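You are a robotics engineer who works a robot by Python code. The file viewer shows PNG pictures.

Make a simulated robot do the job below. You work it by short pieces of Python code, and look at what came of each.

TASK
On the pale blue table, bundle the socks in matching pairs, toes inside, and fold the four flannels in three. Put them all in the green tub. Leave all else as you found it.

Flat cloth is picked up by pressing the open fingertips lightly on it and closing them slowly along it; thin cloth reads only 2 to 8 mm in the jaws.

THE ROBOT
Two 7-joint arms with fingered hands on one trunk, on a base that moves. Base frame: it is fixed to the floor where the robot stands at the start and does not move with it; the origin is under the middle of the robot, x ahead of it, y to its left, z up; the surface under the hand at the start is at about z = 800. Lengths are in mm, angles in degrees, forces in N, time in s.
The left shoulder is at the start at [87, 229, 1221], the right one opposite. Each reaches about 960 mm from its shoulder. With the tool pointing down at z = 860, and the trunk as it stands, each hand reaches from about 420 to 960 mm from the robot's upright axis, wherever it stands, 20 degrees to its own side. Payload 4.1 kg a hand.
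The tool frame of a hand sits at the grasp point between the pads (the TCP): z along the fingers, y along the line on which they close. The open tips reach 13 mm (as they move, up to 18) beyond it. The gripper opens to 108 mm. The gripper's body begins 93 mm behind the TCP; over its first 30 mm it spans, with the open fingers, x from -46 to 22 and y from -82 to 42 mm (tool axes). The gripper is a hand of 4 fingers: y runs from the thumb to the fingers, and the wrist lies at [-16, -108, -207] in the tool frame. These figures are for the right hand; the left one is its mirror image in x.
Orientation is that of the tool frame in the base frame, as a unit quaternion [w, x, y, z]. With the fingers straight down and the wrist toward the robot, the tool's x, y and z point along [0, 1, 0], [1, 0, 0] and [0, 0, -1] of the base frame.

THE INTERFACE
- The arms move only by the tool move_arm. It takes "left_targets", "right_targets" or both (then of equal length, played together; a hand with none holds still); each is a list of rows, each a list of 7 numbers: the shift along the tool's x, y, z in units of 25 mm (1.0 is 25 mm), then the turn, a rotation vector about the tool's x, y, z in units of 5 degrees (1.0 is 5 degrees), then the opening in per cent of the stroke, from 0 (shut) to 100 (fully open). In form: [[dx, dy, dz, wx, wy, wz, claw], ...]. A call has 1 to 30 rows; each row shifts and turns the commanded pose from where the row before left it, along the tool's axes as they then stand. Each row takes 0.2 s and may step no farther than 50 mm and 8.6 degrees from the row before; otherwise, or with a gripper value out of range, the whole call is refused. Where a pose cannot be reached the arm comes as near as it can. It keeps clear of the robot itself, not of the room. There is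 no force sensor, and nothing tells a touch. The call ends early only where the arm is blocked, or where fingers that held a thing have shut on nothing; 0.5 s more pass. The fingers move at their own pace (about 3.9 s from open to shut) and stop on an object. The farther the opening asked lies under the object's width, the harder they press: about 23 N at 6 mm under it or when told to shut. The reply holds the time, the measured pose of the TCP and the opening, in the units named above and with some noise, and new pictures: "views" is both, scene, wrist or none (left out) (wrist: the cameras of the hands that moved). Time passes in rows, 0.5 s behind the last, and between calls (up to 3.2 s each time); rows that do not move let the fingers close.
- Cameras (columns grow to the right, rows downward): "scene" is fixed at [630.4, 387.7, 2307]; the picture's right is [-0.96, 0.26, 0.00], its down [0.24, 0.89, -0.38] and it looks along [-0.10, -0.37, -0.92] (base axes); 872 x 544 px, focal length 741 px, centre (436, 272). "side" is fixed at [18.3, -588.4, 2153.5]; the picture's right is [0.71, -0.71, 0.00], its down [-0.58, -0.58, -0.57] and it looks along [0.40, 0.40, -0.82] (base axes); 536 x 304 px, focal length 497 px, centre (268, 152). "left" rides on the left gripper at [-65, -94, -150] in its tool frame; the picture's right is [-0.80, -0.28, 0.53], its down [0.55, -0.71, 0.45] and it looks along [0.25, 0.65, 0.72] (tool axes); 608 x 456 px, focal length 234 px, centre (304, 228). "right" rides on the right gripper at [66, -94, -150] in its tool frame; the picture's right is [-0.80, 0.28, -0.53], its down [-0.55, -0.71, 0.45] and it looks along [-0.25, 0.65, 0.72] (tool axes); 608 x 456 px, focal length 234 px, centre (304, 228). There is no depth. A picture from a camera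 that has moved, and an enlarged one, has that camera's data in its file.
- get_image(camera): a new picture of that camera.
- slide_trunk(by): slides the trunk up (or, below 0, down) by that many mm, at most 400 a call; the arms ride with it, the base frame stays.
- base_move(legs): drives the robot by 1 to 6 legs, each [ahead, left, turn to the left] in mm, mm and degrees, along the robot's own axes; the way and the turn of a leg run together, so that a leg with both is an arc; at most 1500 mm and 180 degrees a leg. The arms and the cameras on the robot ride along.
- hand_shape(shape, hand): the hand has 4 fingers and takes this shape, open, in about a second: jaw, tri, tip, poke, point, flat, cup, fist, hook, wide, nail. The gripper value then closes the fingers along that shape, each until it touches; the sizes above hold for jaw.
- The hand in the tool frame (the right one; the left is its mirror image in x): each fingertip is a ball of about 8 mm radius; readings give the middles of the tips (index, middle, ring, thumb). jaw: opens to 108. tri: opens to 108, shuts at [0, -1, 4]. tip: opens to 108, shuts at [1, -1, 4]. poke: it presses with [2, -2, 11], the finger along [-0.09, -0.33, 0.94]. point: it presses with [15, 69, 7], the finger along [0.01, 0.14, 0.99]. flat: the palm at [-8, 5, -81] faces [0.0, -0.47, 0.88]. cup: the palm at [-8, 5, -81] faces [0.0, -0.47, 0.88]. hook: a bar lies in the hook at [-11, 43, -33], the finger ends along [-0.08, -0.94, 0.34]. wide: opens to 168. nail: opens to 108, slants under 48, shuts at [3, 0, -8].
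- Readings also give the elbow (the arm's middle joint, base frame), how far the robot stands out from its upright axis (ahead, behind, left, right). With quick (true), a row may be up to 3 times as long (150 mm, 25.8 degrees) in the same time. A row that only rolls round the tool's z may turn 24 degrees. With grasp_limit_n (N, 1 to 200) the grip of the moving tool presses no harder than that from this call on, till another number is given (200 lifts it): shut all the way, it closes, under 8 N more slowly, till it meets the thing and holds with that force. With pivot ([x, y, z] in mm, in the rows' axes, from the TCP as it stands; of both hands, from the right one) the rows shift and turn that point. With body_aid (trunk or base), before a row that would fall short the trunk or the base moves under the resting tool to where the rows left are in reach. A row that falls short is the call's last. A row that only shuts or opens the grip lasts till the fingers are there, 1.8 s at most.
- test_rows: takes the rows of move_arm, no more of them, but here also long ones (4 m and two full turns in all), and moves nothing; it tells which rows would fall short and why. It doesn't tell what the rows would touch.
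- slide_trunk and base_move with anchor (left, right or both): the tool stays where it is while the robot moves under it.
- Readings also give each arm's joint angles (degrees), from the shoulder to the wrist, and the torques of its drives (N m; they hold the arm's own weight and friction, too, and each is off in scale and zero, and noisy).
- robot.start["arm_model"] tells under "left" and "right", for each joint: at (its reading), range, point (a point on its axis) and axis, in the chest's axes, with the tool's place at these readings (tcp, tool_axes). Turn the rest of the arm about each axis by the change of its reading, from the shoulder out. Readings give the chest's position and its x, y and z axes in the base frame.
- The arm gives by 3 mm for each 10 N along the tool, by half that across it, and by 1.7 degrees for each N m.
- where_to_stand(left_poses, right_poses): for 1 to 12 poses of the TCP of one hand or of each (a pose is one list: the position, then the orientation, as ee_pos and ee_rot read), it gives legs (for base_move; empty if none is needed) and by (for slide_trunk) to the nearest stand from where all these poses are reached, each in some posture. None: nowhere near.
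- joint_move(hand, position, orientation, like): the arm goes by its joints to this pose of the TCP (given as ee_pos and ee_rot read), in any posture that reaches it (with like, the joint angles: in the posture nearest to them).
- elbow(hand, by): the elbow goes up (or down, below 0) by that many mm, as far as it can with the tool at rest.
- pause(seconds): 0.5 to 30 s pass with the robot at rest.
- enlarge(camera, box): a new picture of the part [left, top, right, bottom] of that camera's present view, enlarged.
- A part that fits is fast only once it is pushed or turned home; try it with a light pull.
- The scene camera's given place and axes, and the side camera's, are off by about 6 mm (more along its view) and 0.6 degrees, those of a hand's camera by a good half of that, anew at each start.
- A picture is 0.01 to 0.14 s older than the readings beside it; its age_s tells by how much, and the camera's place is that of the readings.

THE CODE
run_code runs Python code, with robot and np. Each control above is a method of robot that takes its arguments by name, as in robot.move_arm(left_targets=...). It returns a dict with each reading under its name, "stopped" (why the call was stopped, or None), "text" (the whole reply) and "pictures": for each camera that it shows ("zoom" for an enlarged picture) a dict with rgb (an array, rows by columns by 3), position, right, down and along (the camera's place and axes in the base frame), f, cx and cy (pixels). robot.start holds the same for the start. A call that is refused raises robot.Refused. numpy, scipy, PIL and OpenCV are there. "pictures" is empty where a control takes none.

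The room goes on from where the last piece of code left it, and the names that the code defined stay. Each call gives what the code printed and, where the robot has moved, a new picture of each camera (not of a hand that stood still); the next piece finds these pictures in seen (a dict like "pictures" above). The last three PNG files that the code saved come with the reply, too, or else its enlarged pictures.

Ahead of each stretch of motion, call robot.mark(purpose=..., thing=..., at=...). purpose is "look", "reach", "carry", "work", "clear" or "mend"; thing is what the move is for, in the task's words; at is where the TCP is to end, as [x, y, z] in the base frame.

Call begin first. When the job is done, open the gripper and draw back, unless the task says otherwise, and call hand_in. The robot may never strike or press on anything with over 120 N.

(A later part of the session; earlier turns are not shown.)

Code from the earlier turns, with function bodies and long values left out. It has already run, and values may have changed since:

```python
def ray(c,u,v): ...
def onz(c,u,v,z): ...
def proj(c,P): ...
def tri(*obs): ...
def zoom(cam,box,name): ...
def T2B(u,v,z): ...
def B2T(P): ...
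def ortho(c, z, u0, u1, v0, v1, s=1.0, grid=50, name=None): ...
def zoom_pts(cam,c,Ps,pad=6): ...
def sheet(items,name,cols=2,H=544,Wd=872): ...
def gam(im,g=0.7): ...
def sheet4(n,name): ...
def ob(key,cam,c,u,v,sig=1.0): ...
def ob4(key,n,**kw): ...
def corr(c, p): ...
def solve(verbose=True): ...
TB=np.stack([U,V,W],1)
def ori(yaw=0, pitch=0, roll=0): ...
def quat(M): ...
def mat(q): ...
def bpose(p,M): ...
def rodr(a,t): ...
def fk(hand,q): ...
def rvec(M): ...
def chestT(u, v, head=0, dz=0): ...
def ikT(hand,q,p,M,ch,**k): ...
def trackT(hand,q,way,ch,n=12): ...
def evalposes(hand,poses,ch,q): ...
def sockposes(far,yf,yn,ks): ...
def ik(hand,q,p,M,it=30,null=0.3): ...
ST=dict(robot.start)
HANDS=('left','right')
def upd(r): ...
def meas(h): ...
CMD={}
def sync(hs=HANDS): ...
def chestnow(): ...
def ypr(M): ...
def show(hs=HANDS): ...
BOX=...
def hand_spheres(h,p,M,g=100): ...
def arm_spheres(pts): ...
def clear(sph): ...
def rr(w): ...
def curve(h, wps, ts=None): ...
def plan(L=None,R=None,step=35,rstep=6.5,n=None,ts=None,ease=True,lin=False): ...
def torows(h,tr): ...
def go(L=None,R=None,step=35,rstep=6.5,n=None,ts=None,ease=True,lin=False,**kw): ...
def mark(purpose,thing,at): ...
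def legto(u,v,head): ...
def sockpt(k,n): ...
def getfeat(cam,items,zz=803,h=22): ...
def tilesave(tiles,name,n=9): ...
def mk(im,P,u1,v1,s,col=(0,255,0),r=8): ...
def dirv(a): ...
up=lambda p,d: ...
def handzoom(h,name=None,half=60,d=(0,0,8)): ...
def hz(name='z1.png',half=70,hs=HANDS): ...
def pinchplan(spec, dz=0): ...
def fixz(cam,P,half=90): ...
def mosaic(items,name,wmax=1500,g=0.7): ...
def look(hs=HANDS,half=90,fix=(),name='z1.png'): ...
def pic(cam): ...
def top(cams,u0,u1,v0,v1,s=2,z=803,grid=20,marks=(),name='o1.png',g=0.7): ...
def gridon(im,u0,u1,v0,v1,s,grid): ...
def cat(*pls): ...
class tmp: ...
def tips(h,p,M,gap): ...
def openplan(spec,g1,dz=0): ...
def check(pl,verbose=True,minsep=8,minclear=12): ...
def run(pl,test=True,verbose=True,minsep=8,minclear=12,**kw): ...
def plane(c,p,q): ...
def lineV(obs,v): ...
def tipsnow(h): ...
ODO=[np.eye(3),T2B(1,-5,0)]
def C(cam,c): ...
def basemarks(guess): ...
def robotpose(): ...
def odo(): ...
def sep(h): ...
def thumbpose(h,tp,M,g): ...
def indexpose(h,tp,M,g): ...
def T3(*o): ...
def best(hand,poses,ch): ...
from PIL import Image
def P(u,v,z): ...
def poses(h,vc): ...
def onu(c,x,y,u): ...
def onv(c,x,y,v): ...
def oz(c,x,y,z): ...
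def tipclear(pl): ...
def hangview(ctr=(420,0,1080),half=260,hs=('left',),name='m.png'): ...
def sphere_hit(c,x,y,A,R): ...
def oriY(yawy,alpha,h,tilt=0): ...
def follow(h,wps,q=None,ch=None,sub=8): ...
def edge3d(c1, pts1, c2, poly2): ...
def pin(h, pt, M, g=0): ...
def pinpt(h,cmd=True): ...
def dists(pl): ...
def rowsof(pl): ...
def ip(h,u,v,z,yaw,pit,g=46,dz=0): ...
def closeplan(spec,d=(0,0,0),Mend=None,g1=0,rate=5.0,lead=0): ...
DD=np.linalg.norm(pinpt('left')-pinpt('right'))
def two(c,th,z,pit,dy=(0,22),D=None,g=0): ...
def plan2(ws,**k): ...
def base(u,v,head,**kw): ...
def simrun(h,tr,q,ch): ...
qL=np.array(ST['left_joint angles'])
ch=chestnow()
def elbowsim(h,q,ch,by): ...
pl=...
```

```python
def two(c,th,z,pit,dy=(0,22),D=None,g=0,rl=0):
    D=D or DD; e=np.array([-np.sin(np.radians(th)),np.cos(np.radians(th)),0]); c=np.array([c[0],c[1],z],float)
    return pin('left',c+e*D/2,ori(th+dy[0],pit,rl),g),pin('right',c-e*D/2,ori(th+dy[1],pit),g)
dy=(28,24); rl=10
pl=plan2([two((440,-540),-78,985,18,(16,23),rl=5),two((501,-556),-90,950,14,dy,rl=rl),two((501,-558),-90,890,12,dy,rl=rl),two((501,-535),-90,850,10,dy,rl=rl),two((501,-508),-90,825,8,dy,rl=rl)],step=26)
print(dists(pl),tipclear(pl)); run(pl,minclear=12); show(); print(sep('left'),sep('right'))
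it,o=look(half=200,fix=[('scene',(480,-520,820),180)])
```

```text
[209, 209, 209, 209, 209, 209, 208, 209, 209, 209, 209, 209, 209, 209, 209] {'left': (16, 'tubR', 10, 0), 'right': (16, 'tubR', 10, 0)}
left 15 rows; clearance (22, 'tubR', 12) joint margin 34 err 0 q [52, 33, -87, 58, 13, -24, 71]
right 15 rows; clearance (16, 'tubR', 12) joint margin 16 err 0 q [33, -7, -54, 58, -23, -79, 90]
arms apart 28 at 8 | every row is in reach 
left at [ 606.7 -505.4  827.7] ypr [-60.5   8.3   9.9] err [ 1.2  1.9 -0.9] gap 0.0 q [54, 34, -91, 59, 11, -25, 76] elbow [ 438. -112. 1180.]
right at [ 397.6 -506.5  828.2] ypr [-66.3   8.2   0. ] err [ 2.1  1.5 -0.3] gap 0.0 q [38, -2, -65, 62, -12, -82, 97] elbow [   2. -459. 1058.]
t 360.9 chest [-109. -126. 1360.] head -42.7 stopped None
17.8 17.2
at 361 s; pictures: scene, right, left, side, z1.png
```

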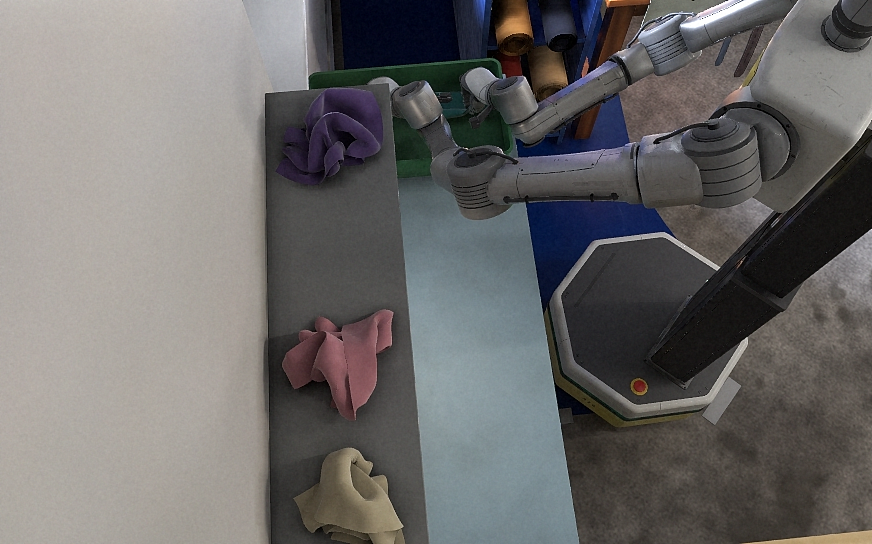

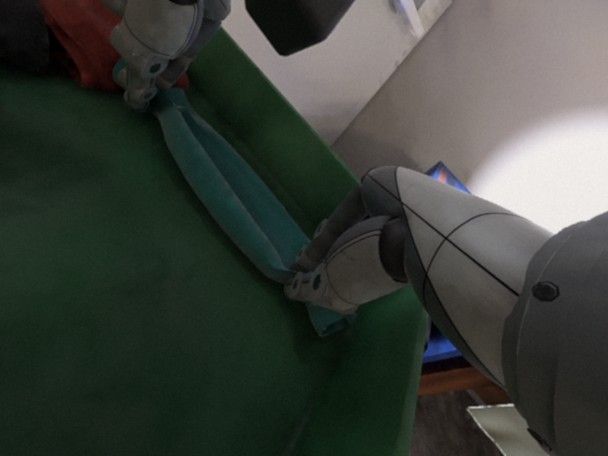

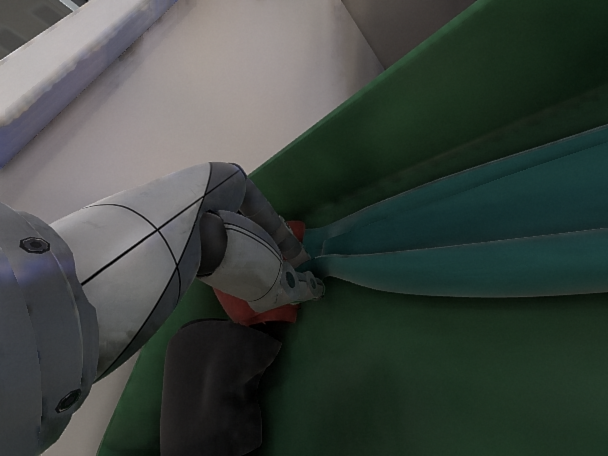

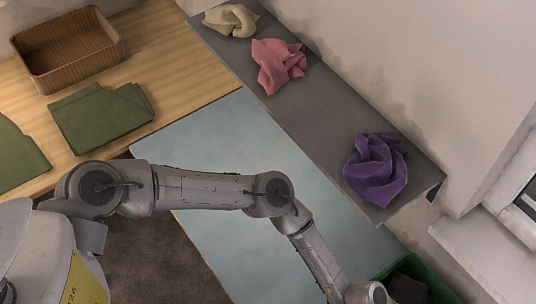

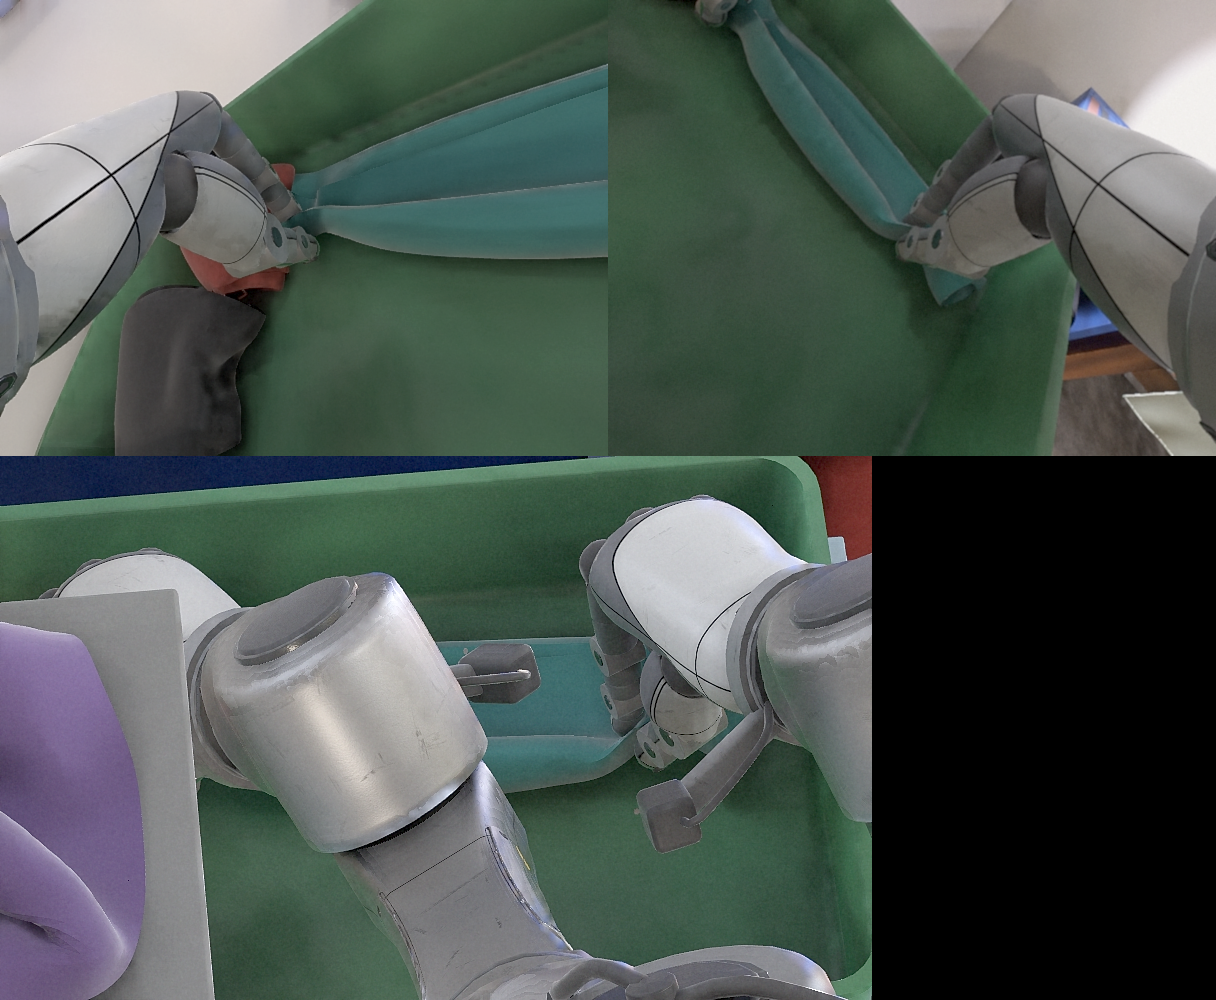

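```python
mark('clear','teal flannel (folded)',(400,-495,865))
with tmp() as t:
    t.add(closeplan({'left':'index','right':'index'},d=(0,4,2),g1=36))
    t.add(plan(L=[(CMD['left'][0]+[0,-2,34],CMD['left'][1],40)],R=[(CMD['right'][0]+[4,2,34],CMD['right'][1],40)],n=3))
run(t.pl,minclear=8,verbose=False); show()
it,o=look(half=220,fix=[('scene',(480,-520,820),180)])
ims=[gridon(gam(ortho(pic(h),812,320,780,-620,-340,2,grid=0),.6),320,780,-620,-340,2,40) for h in('left','right')]; mosaic(ims,'m.png',g=1,wmax=1600)
```

```text
left at [ 597.7 -487.6  861.6] ypr [-60.5   8.2   9.9] err [ 0.7  1.6 -0.4] gap 41.8 q [55, 41, -90, 71, 12, -31, 76] elbow [ 458.  -81. 1204.]
right at [ 393.6 -483.8  861.9] ypr [-66.3   8.2   0.1] err [1.6 1.5 0. ] gap 40.0 q [38, -1, -67, 70, -10, -89, 97] elbow [   5. -467. 1062.]
t 363.6 chest [-109. -126. 1360.] head -42.7 stopped None
at 364 s; pictures: scene, right, left, side, z1.png, m.png
```

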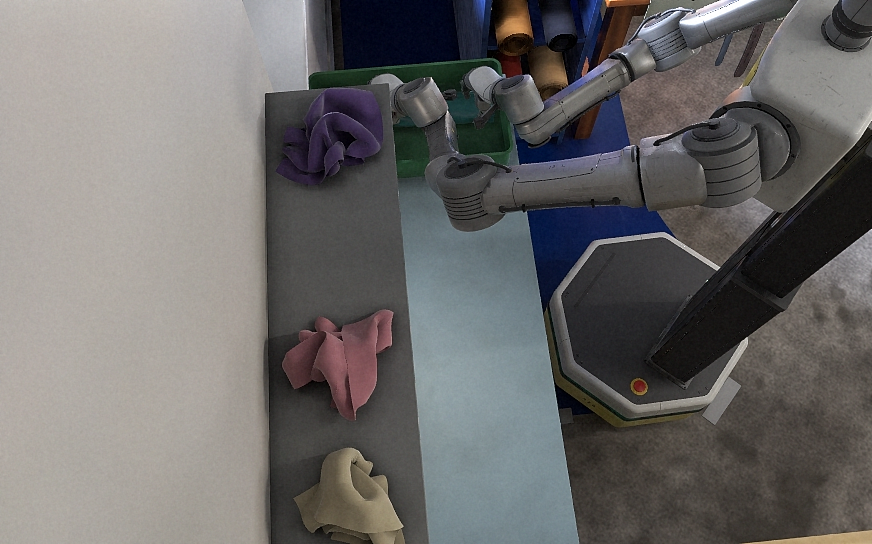

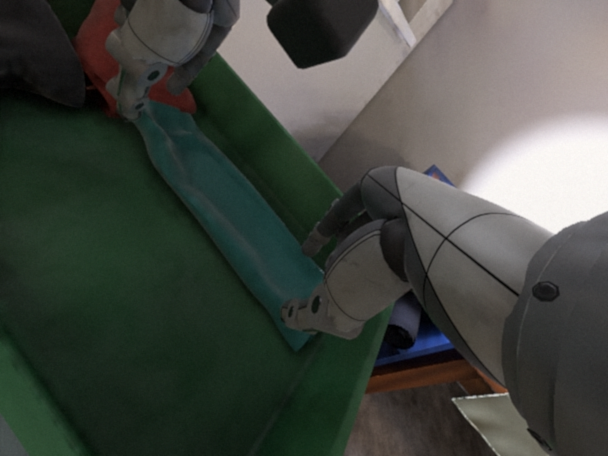

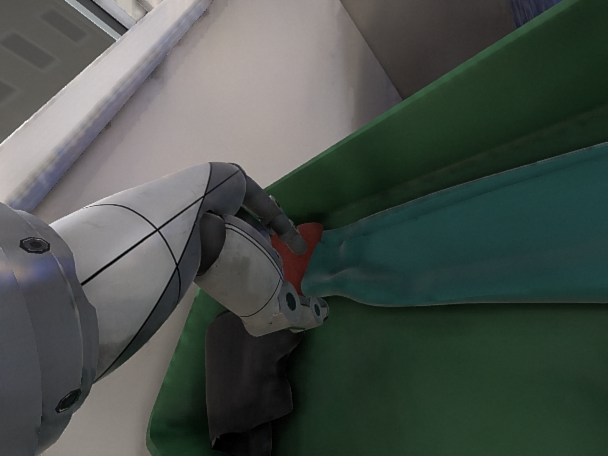

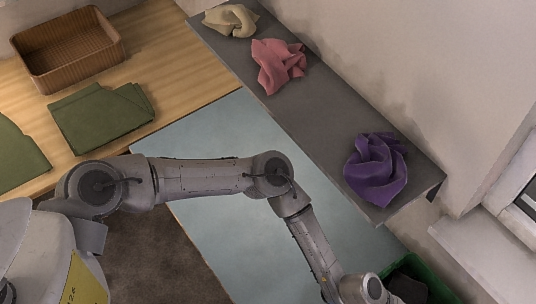

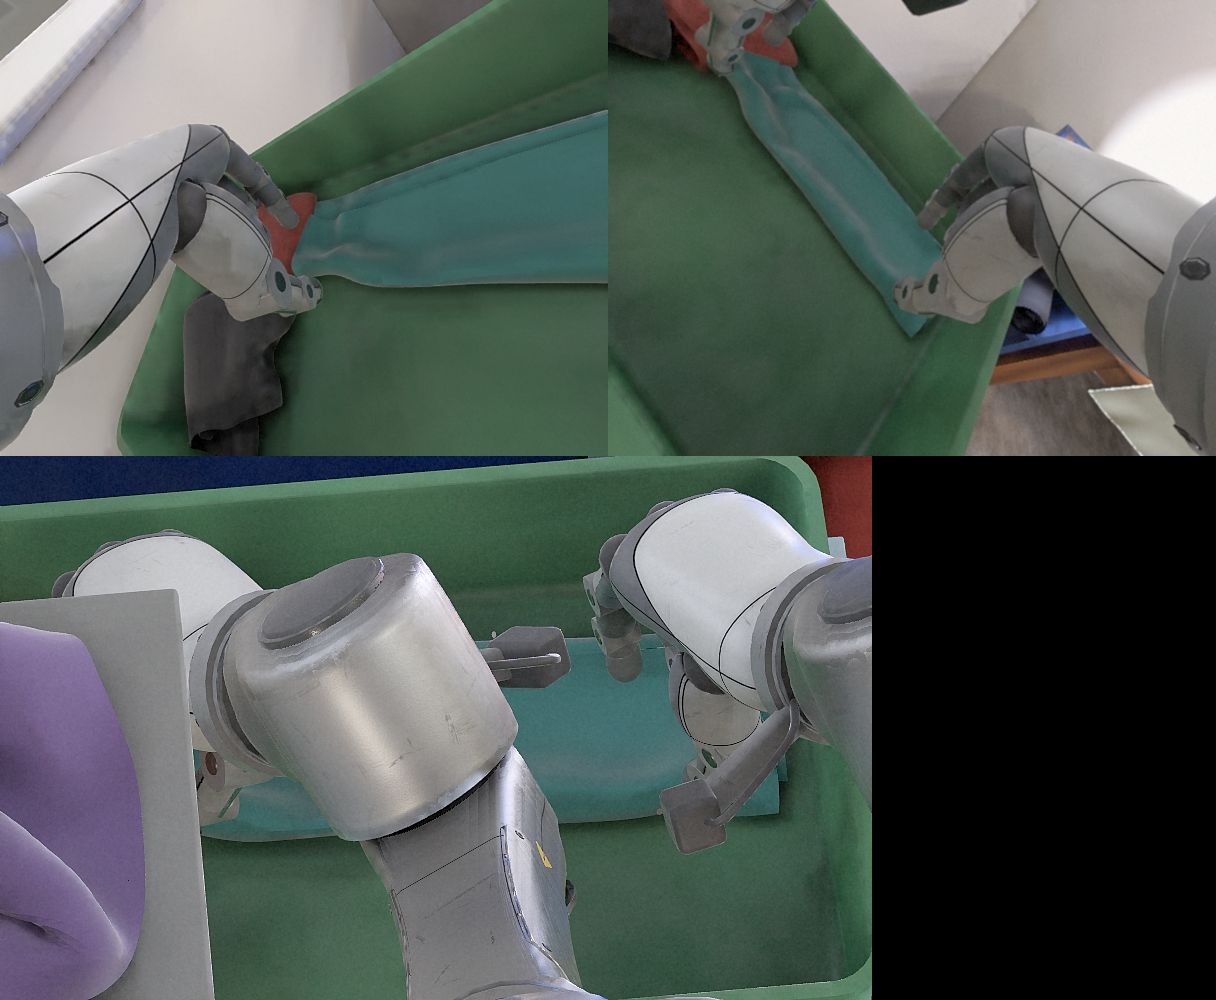

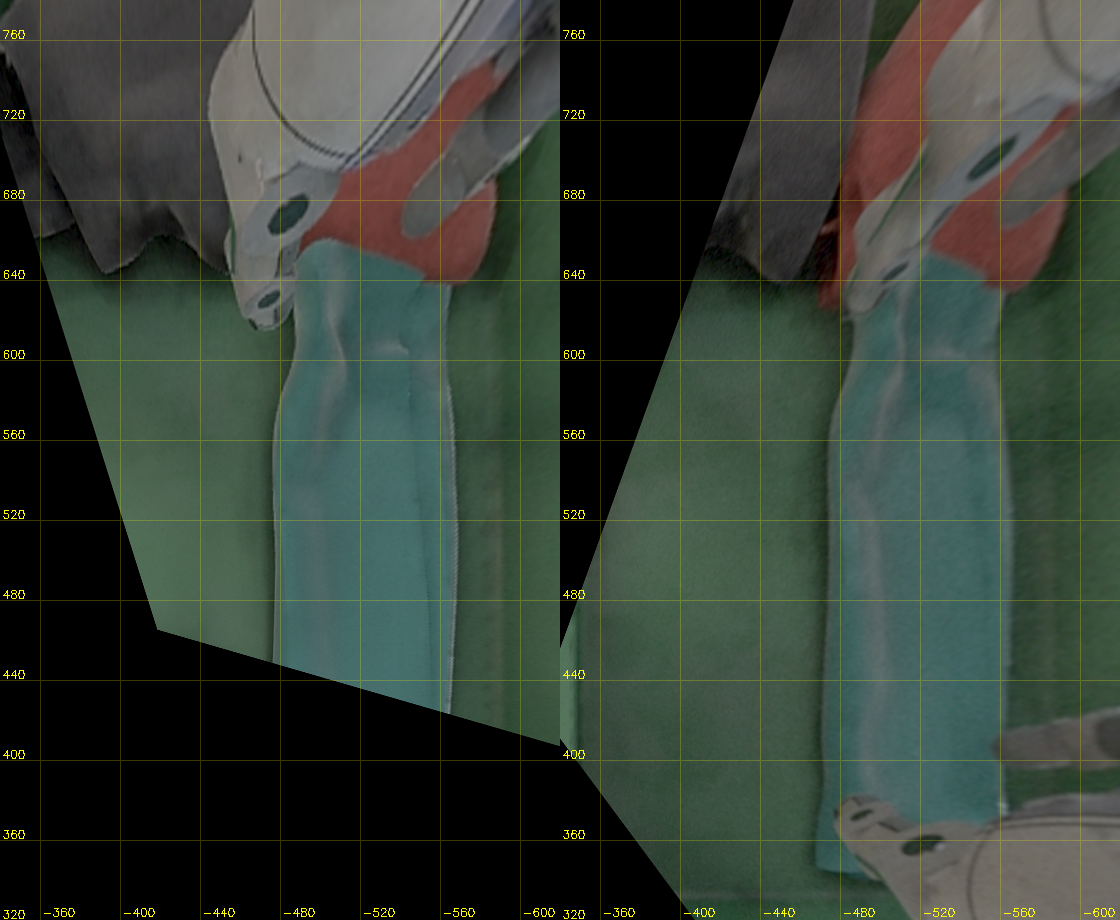

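```python
def ptzoom(cam,Pt,half,g=None):
    c=pic(cam); ctr=TB@np.array(Pt,float); return zoom_pts(cam,c,[ctr+c['right']*a*half+c['down']*b*half*.6 for a in(-1,1) for b in(-1,1)],pad=0)
it=[ptzoom('left',(590,-520,815),70),ptzoom('right',(590,-520,815),70),ptzoom('right',(380,-510,812),70),ptzoom('left',(690,-400,820),90),ptzoom('side',(680,-420,820),100)]
print(mosaic(it,'m.png',wmax=1830,g=.5))
```

```text
[(0, 0), (608, 0), (1216, 0), (0, 456), (608, 456)]
at 364 s; pictures: m.png
```

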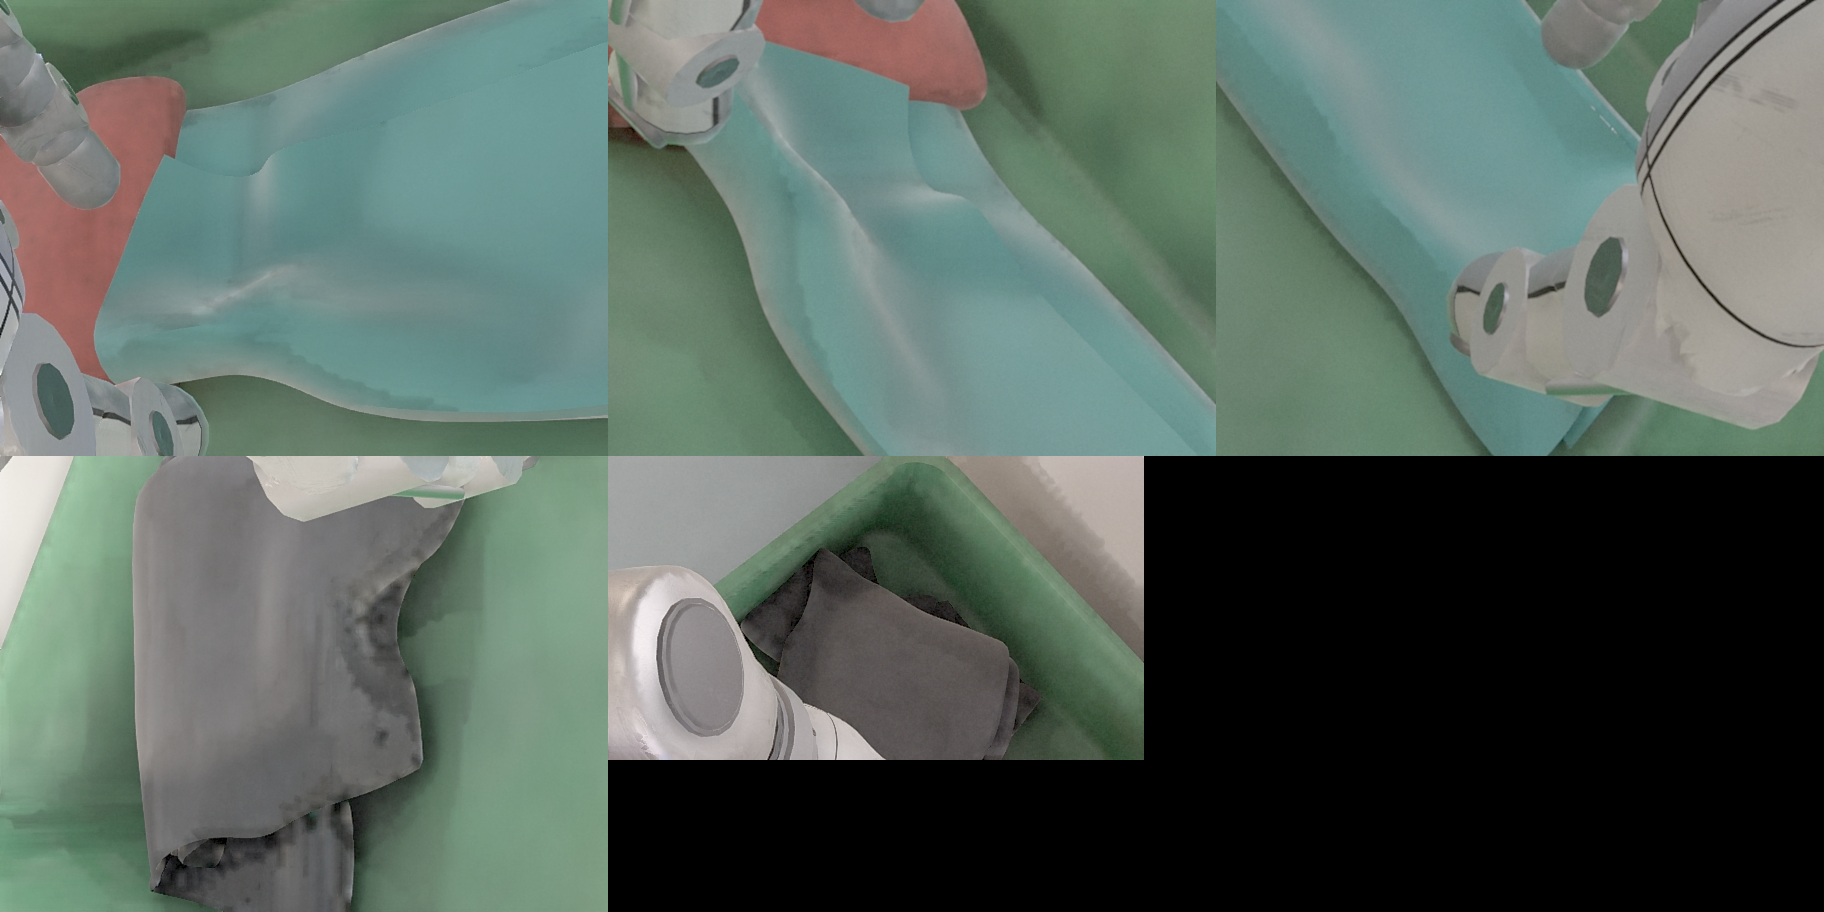

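```python
mark('clear','green tub',(360,-540,950))
pl=plan(L=[((585,-485,915),ori(-58,12,6),45),((520,-440,975),ori(-52,22),45)],R=[((390,-490,910),ori(-60,12),45),((330,-560,960),ori(-45,25),45)])
run(pl)
mark('reach','pink flannel',(630,190,1240))
base(-215,-40,0); odo()
it=[fixz('scene',(680,185,1215),half=120),fixz('side',(680,185,1215),half=130)]; print(mosaic(it,'m.png',wmax=1800))
```

```text
left 7 rows; clearance (44, 'shelf', 1) joint margin 40 err 0 q [42, 55, -74, 104, -8, -47, 92]
right 7 rows; clearance (30, 'tubN', 0) joint margin 22 err 0 q [35, 23, -70, 101, -22, -81, 85]
arms apart 22 at 1 | every row is in reach 
left at [463.9 150.6 973.8] ypr [-9.9 22.  -0.2] err [0. 0. 0.] gap 48.1 q [44, 55, -77, 105, -9, -49, 94] elbow [ 107.  461. 1210.]
right at [403.7 -66.1 959.2] ypr [-3.1 24.9  0.2] err [0. 0. 0.] gap 45.4 q [36, 25, -72, 103, -21, -81, 88] elbow [ 101. -393. 1079.]
t 368.5 chest [-213.  -33. 1359.] head -0.6 stopped None
mark spacing 394.7 402.8
told minus true at (550,0): [ 1.3 -9.9  0. ] turn -0.33
[(0, 0), (872, 0)]
at 369 s; pictures: scene, right, left, side, m.png
```

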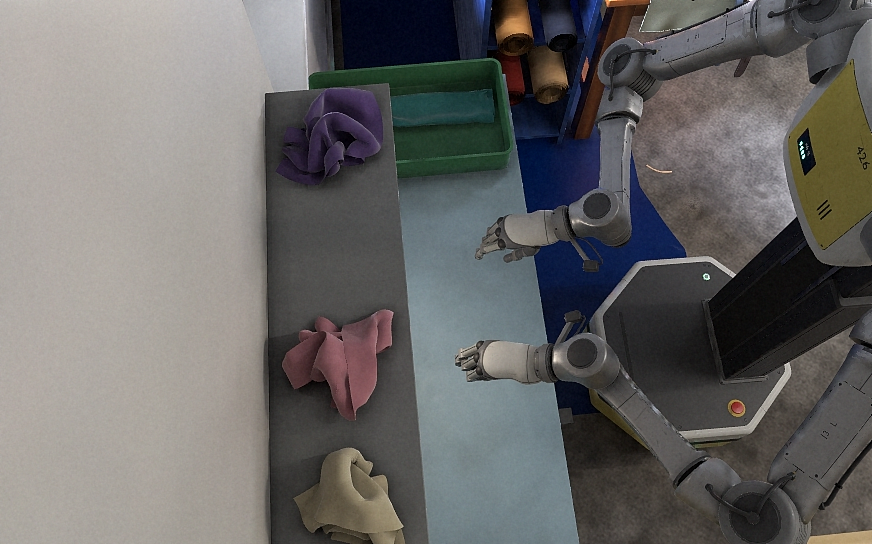

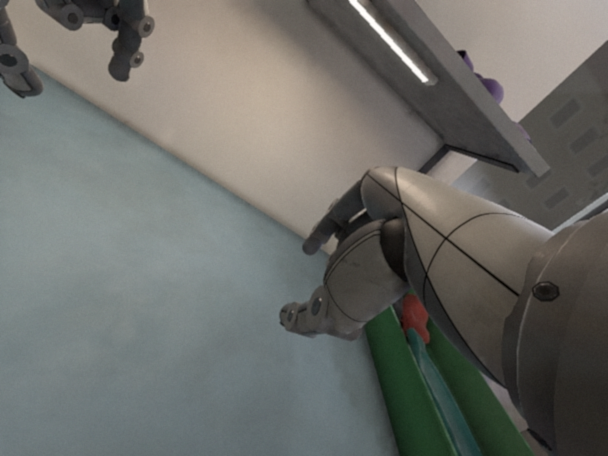

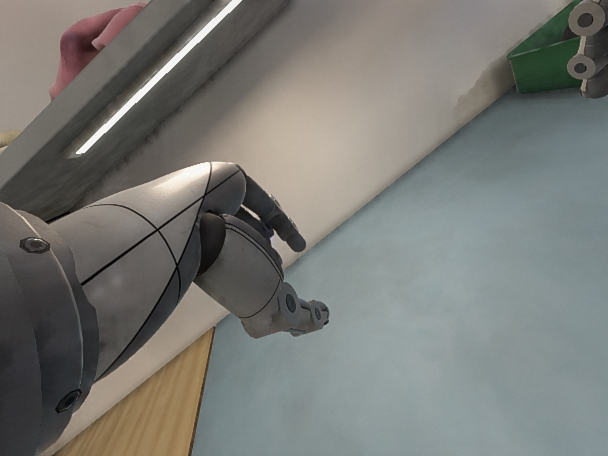

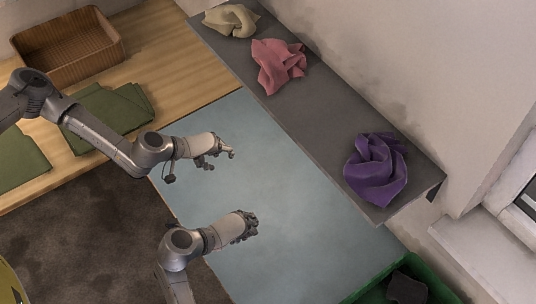

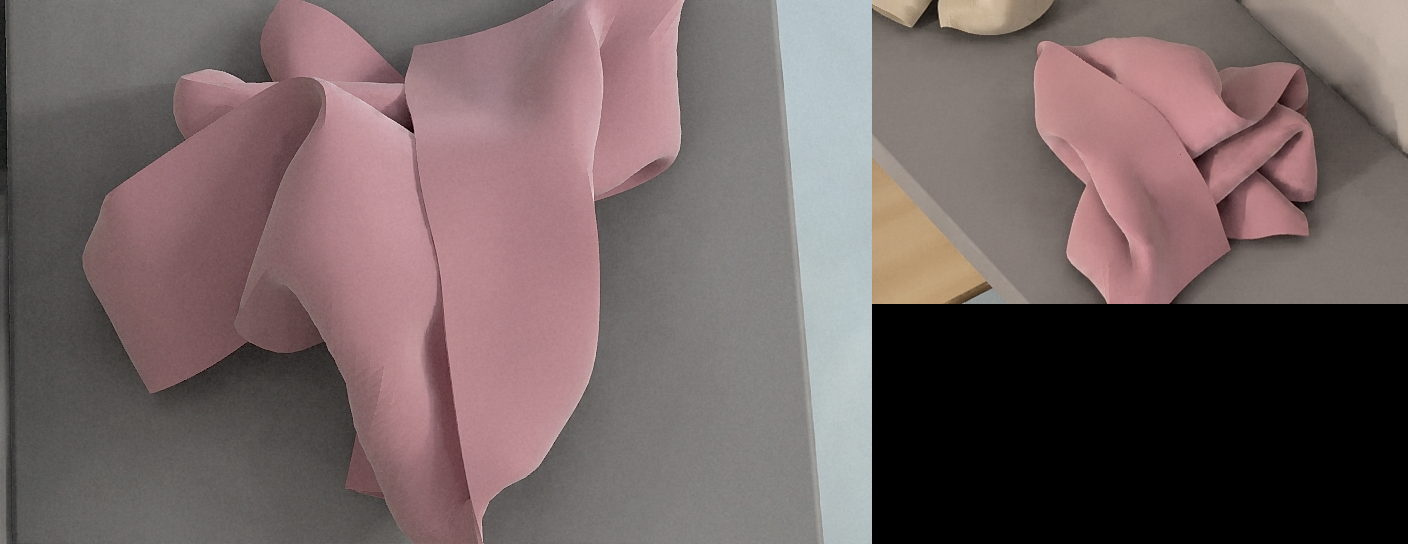

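```python
ca0,cb0=it
ODO[1]=ODO[1]+TB@np.array([-2.5,7,0])
from PIL import ImageDraw
def drawpts(z,cam,Ps,r=8,g=.7):
    c=C(cam,z); im=Image.fromarray(gam(z['rgb'],g)); d=ImageDraw.Draw(im)
    for Pt in Ps:
        x,y=proj(c,np.array([TB@np.array(Pt,float)]))[0]; rr_=r*c['f']/((TB@np.array(Pt,float)-c['position'])@c['along']); d.ellipse([x-rr_,y-rr_,x+rr_,y+rr_],outline=(255,255,0))
    return np.array(im)
ims=[]
for h in HANDS:
    T=tipsnow(h)[[0,3]]
    for cam in('scene','side'): ims.append(drawpts(fixz(cam,T.mean(0),half=60),cam,T))
mosaic(ims,'m0.png',g=1)
ca,cb=C('scene',ca0),C('side',cb0)
print('p1',T3((ca,414,45),(cb,358,250)),'hole',T3((ca,405,85),(cb,350,212)),'peak',T3((ca,602,35),(cb,271,247)),'left tip',T3((ca,482,540),(cb,170,42)))
print('edge',edge3d(ca,[(408,100),(416,150),(425,220),(440,290),(455,420)],cb,[(358,250),(352,215),(335,185),(318,150),(290,115),(245,80),(205,55),(175,42)]))
print('edge2',edge3d(ca,[(450,42),(490,32),(540,10)],cb,[(358,250),(335,268),(300,300)]))
print('loop',T3((ca,668,160),(cb,200,250)))
```

```text
p1 (array([ 682.,  121., 1203.]), [0.2, 0.2]) hole (array([ 685.,  136., 1215.]), [1.6, 1.6]) peak (array([ 630.,  130., 1228.]), [3.2, 3.2]) left tip (array([ 669.,  271., 1238.]), [1.5, 1.5])
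edge [([680.0, 150.0, 1242.0], 0.0), ([678.0, 168.0, 1254.0], 0.1), ([676.0, 188.0, 1257.0], 0.1), ([673.0, 208.0, 1258.0], 0.0), ([671.0, 241.0, 1250.0], 0.1)]
edge2 [([672.0, 121.0, 1201.0], 0.1), ([660.0, 119.0, 1200.0], 0.1), ([646.0, 114.0, 1202.0], 0.1)]
loop (array([ 613.,  164., 1209.]), [0.9, 0.9])
at 369 s; pictures: m0.png
```

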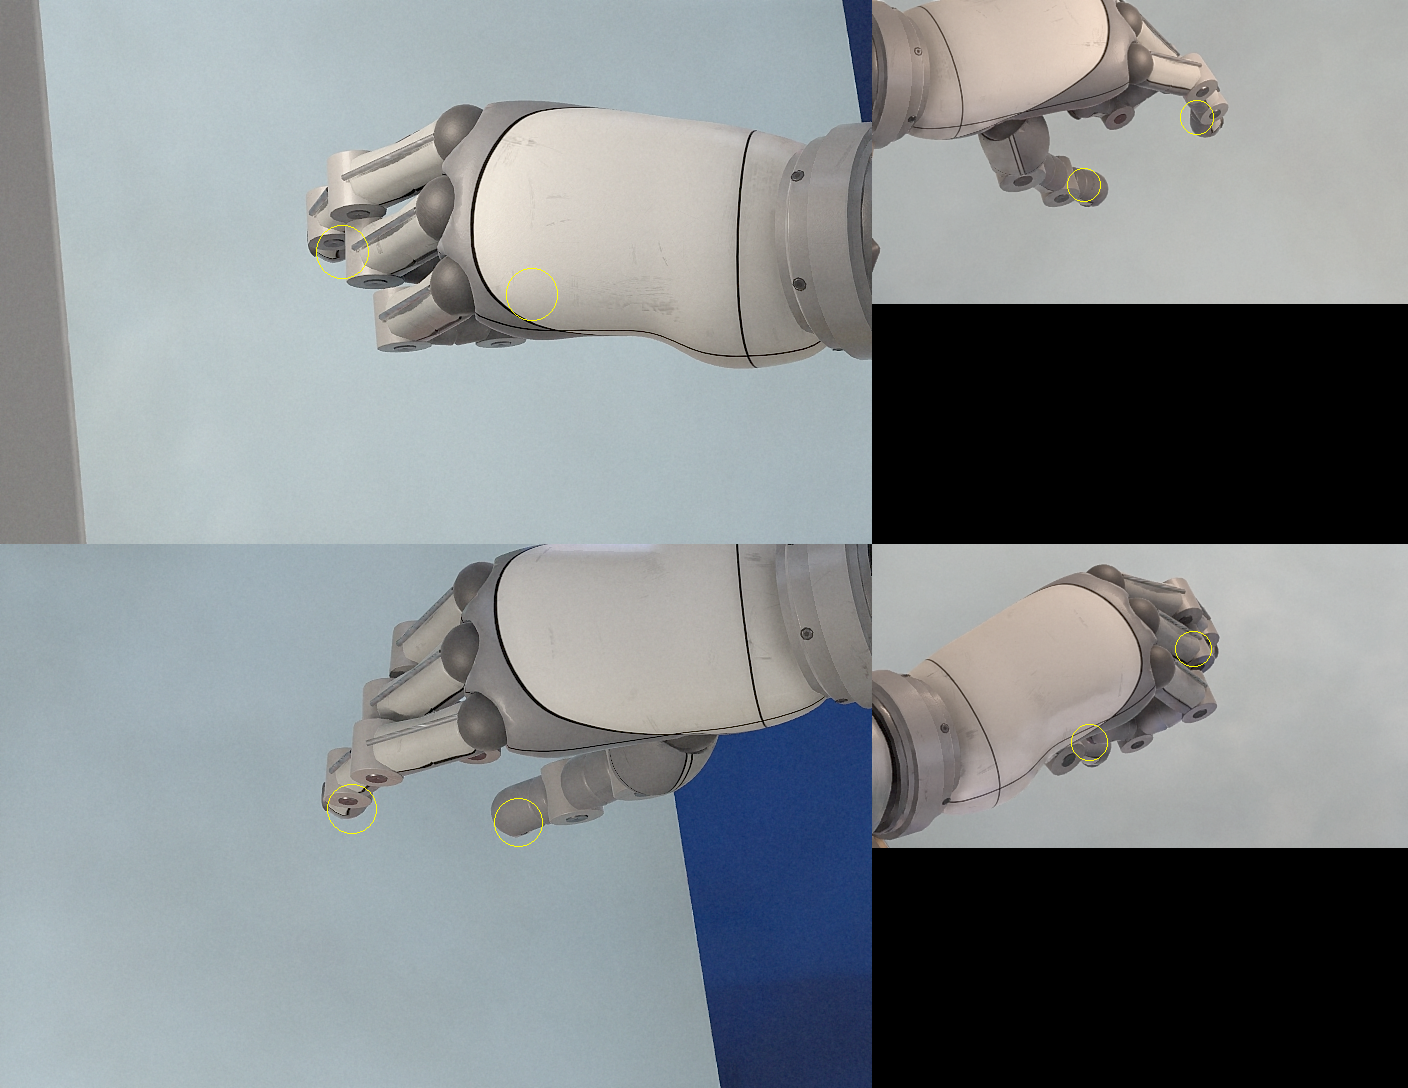

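```python
ODO[1]=ODO[1]+TB@np.array([-1,4,0])
mark('reach','pink flannel',(632,146,1228))
Mp=ori(-10,16)
pl=plan(L=[((475,152,1120),ori(-10,26),42),((510,152,1255),ori(-10,28),42),pin('left',(600,148,1282),ori(-10,22),42),pin('left',(632,146,1262),Mp,42),pin('left',(633,146,1224),Mp,42)],step=36)
print(tipclear(pl)); run(pl); show(['left']); print(tipsnow('left')[[0,3]].round())
it,o=look(hs=('left',),half=70,fix=[('side',(640,146,1220),80)])
```

```text
{'left': (8, 'shelf', 14, 1)}
left 15 rows; clearance (50, 'shelf', 14) joint margin 23 err 0 q [79, 53, -76, 87, 48, -48, 60]
arms apart 57 at 0 | every row is in reach 
left at [ 632.1  144.4 1228. ] ypr [-10.   16.   -0.1] err [-0.  -1.8  0.6] gap 46.1 q [81, 53, -78, 88, 48, -48, 62] elbow [ 208.  394. 1389.]
t 372.6 chest [-213.  -33. 1357.] head -0.6 stopped None
[[ 662.  139. 1233.]
 [ 605.  153. 1217.]]
at 373 s; pictures: scene, left, side, z1.png
```

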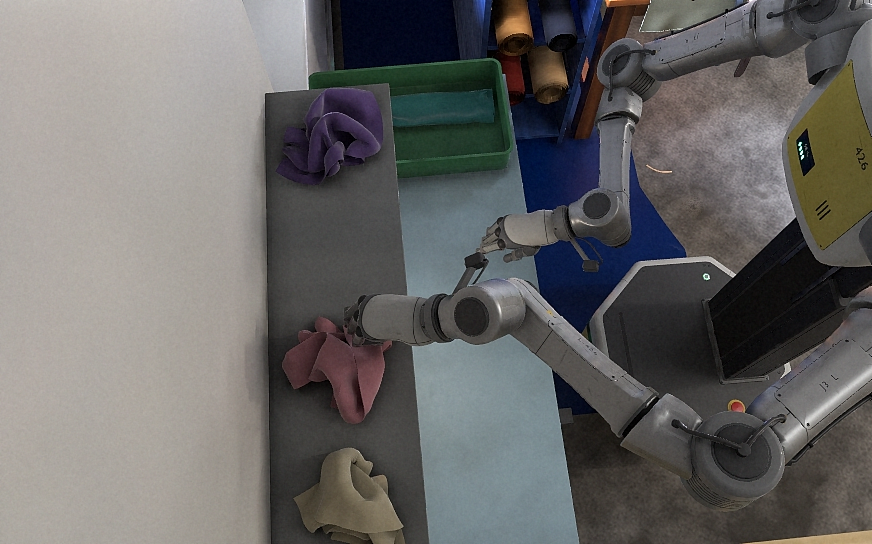

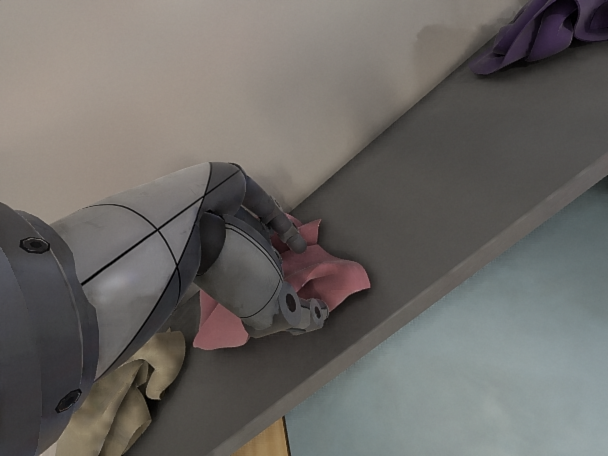

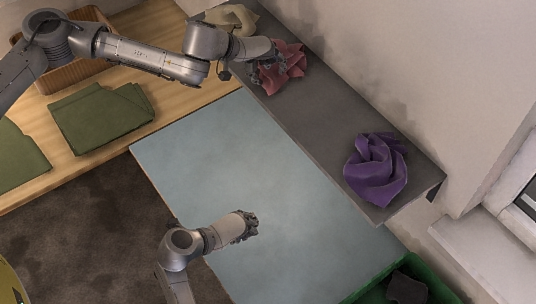

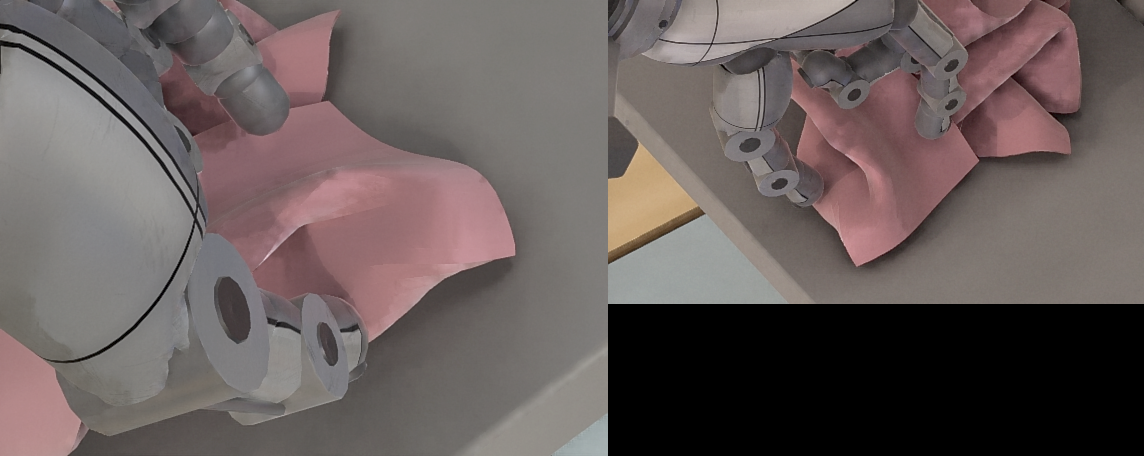

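```python
run(closeplan({'left':'mid'},d=(0,0,-7)),verbose=False,grasp_limit_n=10); print(sep('left'))
if sep('left')>13.5:
    mark('carry','pink flannel',(420,30,1320))
    pl=plan(L=[((600,135,1310),ori(-12,24),0),((510,90,1460),ori(-16,40),0),((440,45,1510),ori(-20,46),0),((420,30,1420),ori(-20,40),0),((420,30,1320),ori(-20,32),0)],
            R=[((405,-100,965),oriY(-2,15,'right',20),45),((410,-135,970),oriY(0,35,'right',14),45),((415,-150,975),oriY(0,55,'right',8),45),((420,-150,980),oriY(0,70,'right',3),45),((420,-150,980),oriY(0,80,'right'),45)],step=38)
    run(pl); show(); print(sep('left'))
```

```text
16.1
left 18 rows; clearance (60, 'shelf', 0) joint margin 10 err 0 q [77, 62, -70, 133, 23, -68, 85]
right 18 rows; clearance (60, 'tubN', 17) joint margin 34 err 0 q [29, 47, -63, 90, 32, 15, 101]
arms apart 296 at 0 | every row is in reach 
left at [ 419.9   27.4 1321.2] ypr [-19.9  31.9   0. ] err [-0.1 -2.6  1.2] gap 11.2 q [78, 61, -71, 134, 23, -69, 86] elbow [ 177.  437. 1399.]
right at [ 420.4 -152.3  980.4] ypr [ 0.1  1.6 79.9] err [ 0.4 -2.3  0.4] gap 45.4 q [28, 46, -61, 88, 27, 16, 106] elbow [  39. -525. 1121.]
t 381.4 chest [-213.  -34. 1359.] head -0.6 stopped None
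15.1
at 381 s; pictures: scene, right, left, side
```

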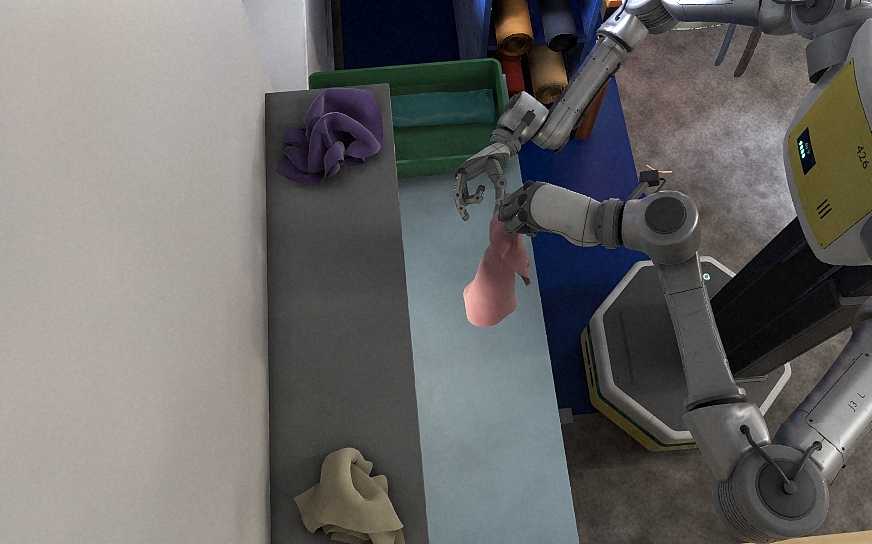

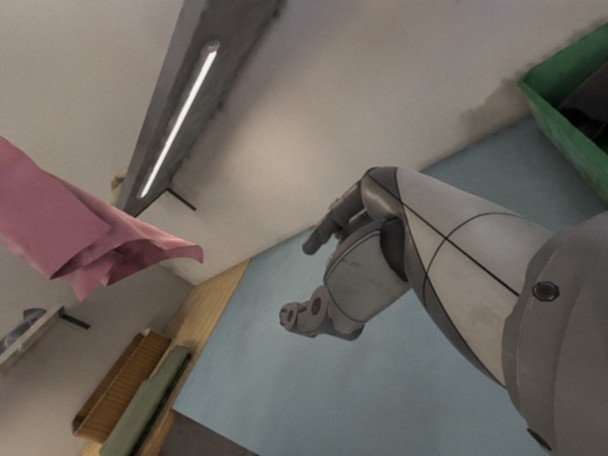

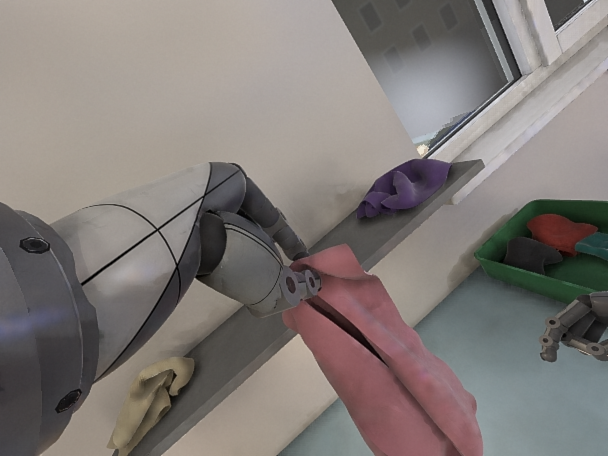

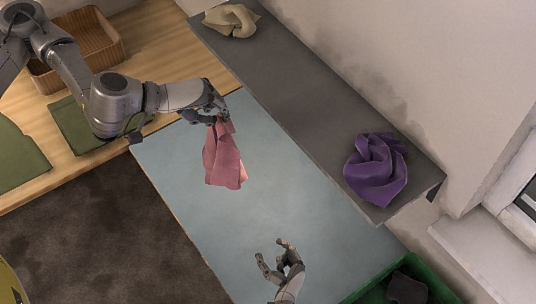

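```python
cs=hangview(ctr=(420,30,1130),half=230,hs=('right','left'))
```

```text
[(0, 0), (872, 0), (0, 544), (608, 544)]
at 383 s; pictures: m.png
```

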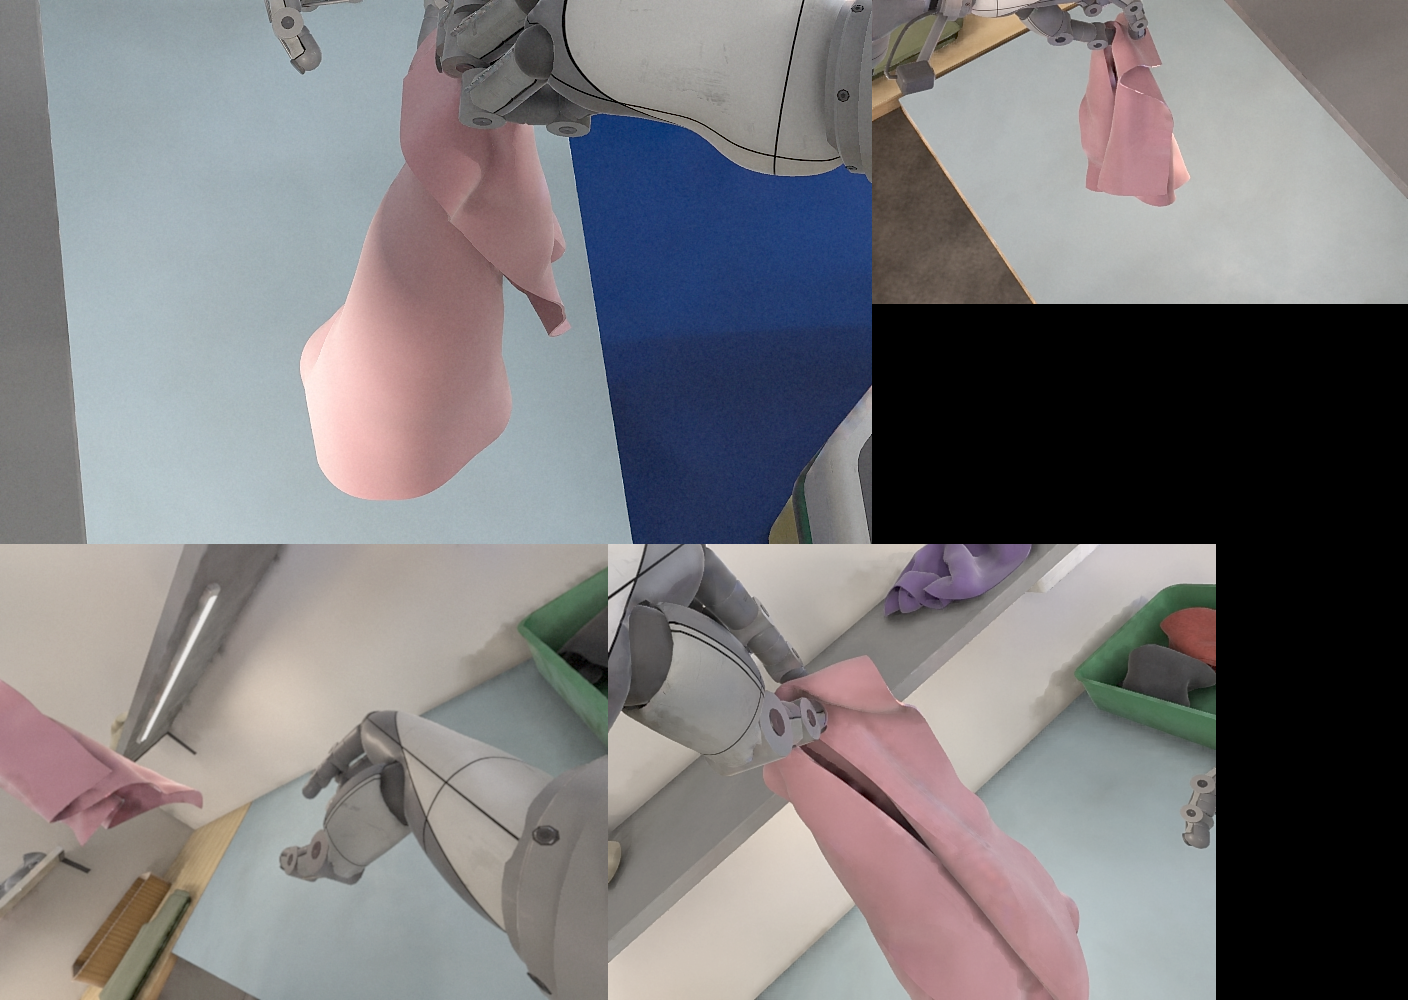

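```python
zr=robot.enlarge(camera='right',box=[30,170,230,320])['pictures']['zoom']; za=fixz('scene',(430,50,1060),half=110); zb=fixz('side',(430,30,1080),half=90); zb2=fixz('side',(430,20,1290),half=70); zl=robot.enlarge(camera='left',box=[260,210,420,330])['pictures']['zoom']
print(mosaic([za,zb,zr,zb2,zl],'m.png',wmax=1800)); ca,cb,cr,cb2,cl=C('scene',za),C('side',zb),C('right',zr),C('side',zb2),C('left',zl)
```

```text
[(0, 0), (872, 0), (0, 544), (608, 544), (1144, 544)]
at 383 s; pictures: m.png
```

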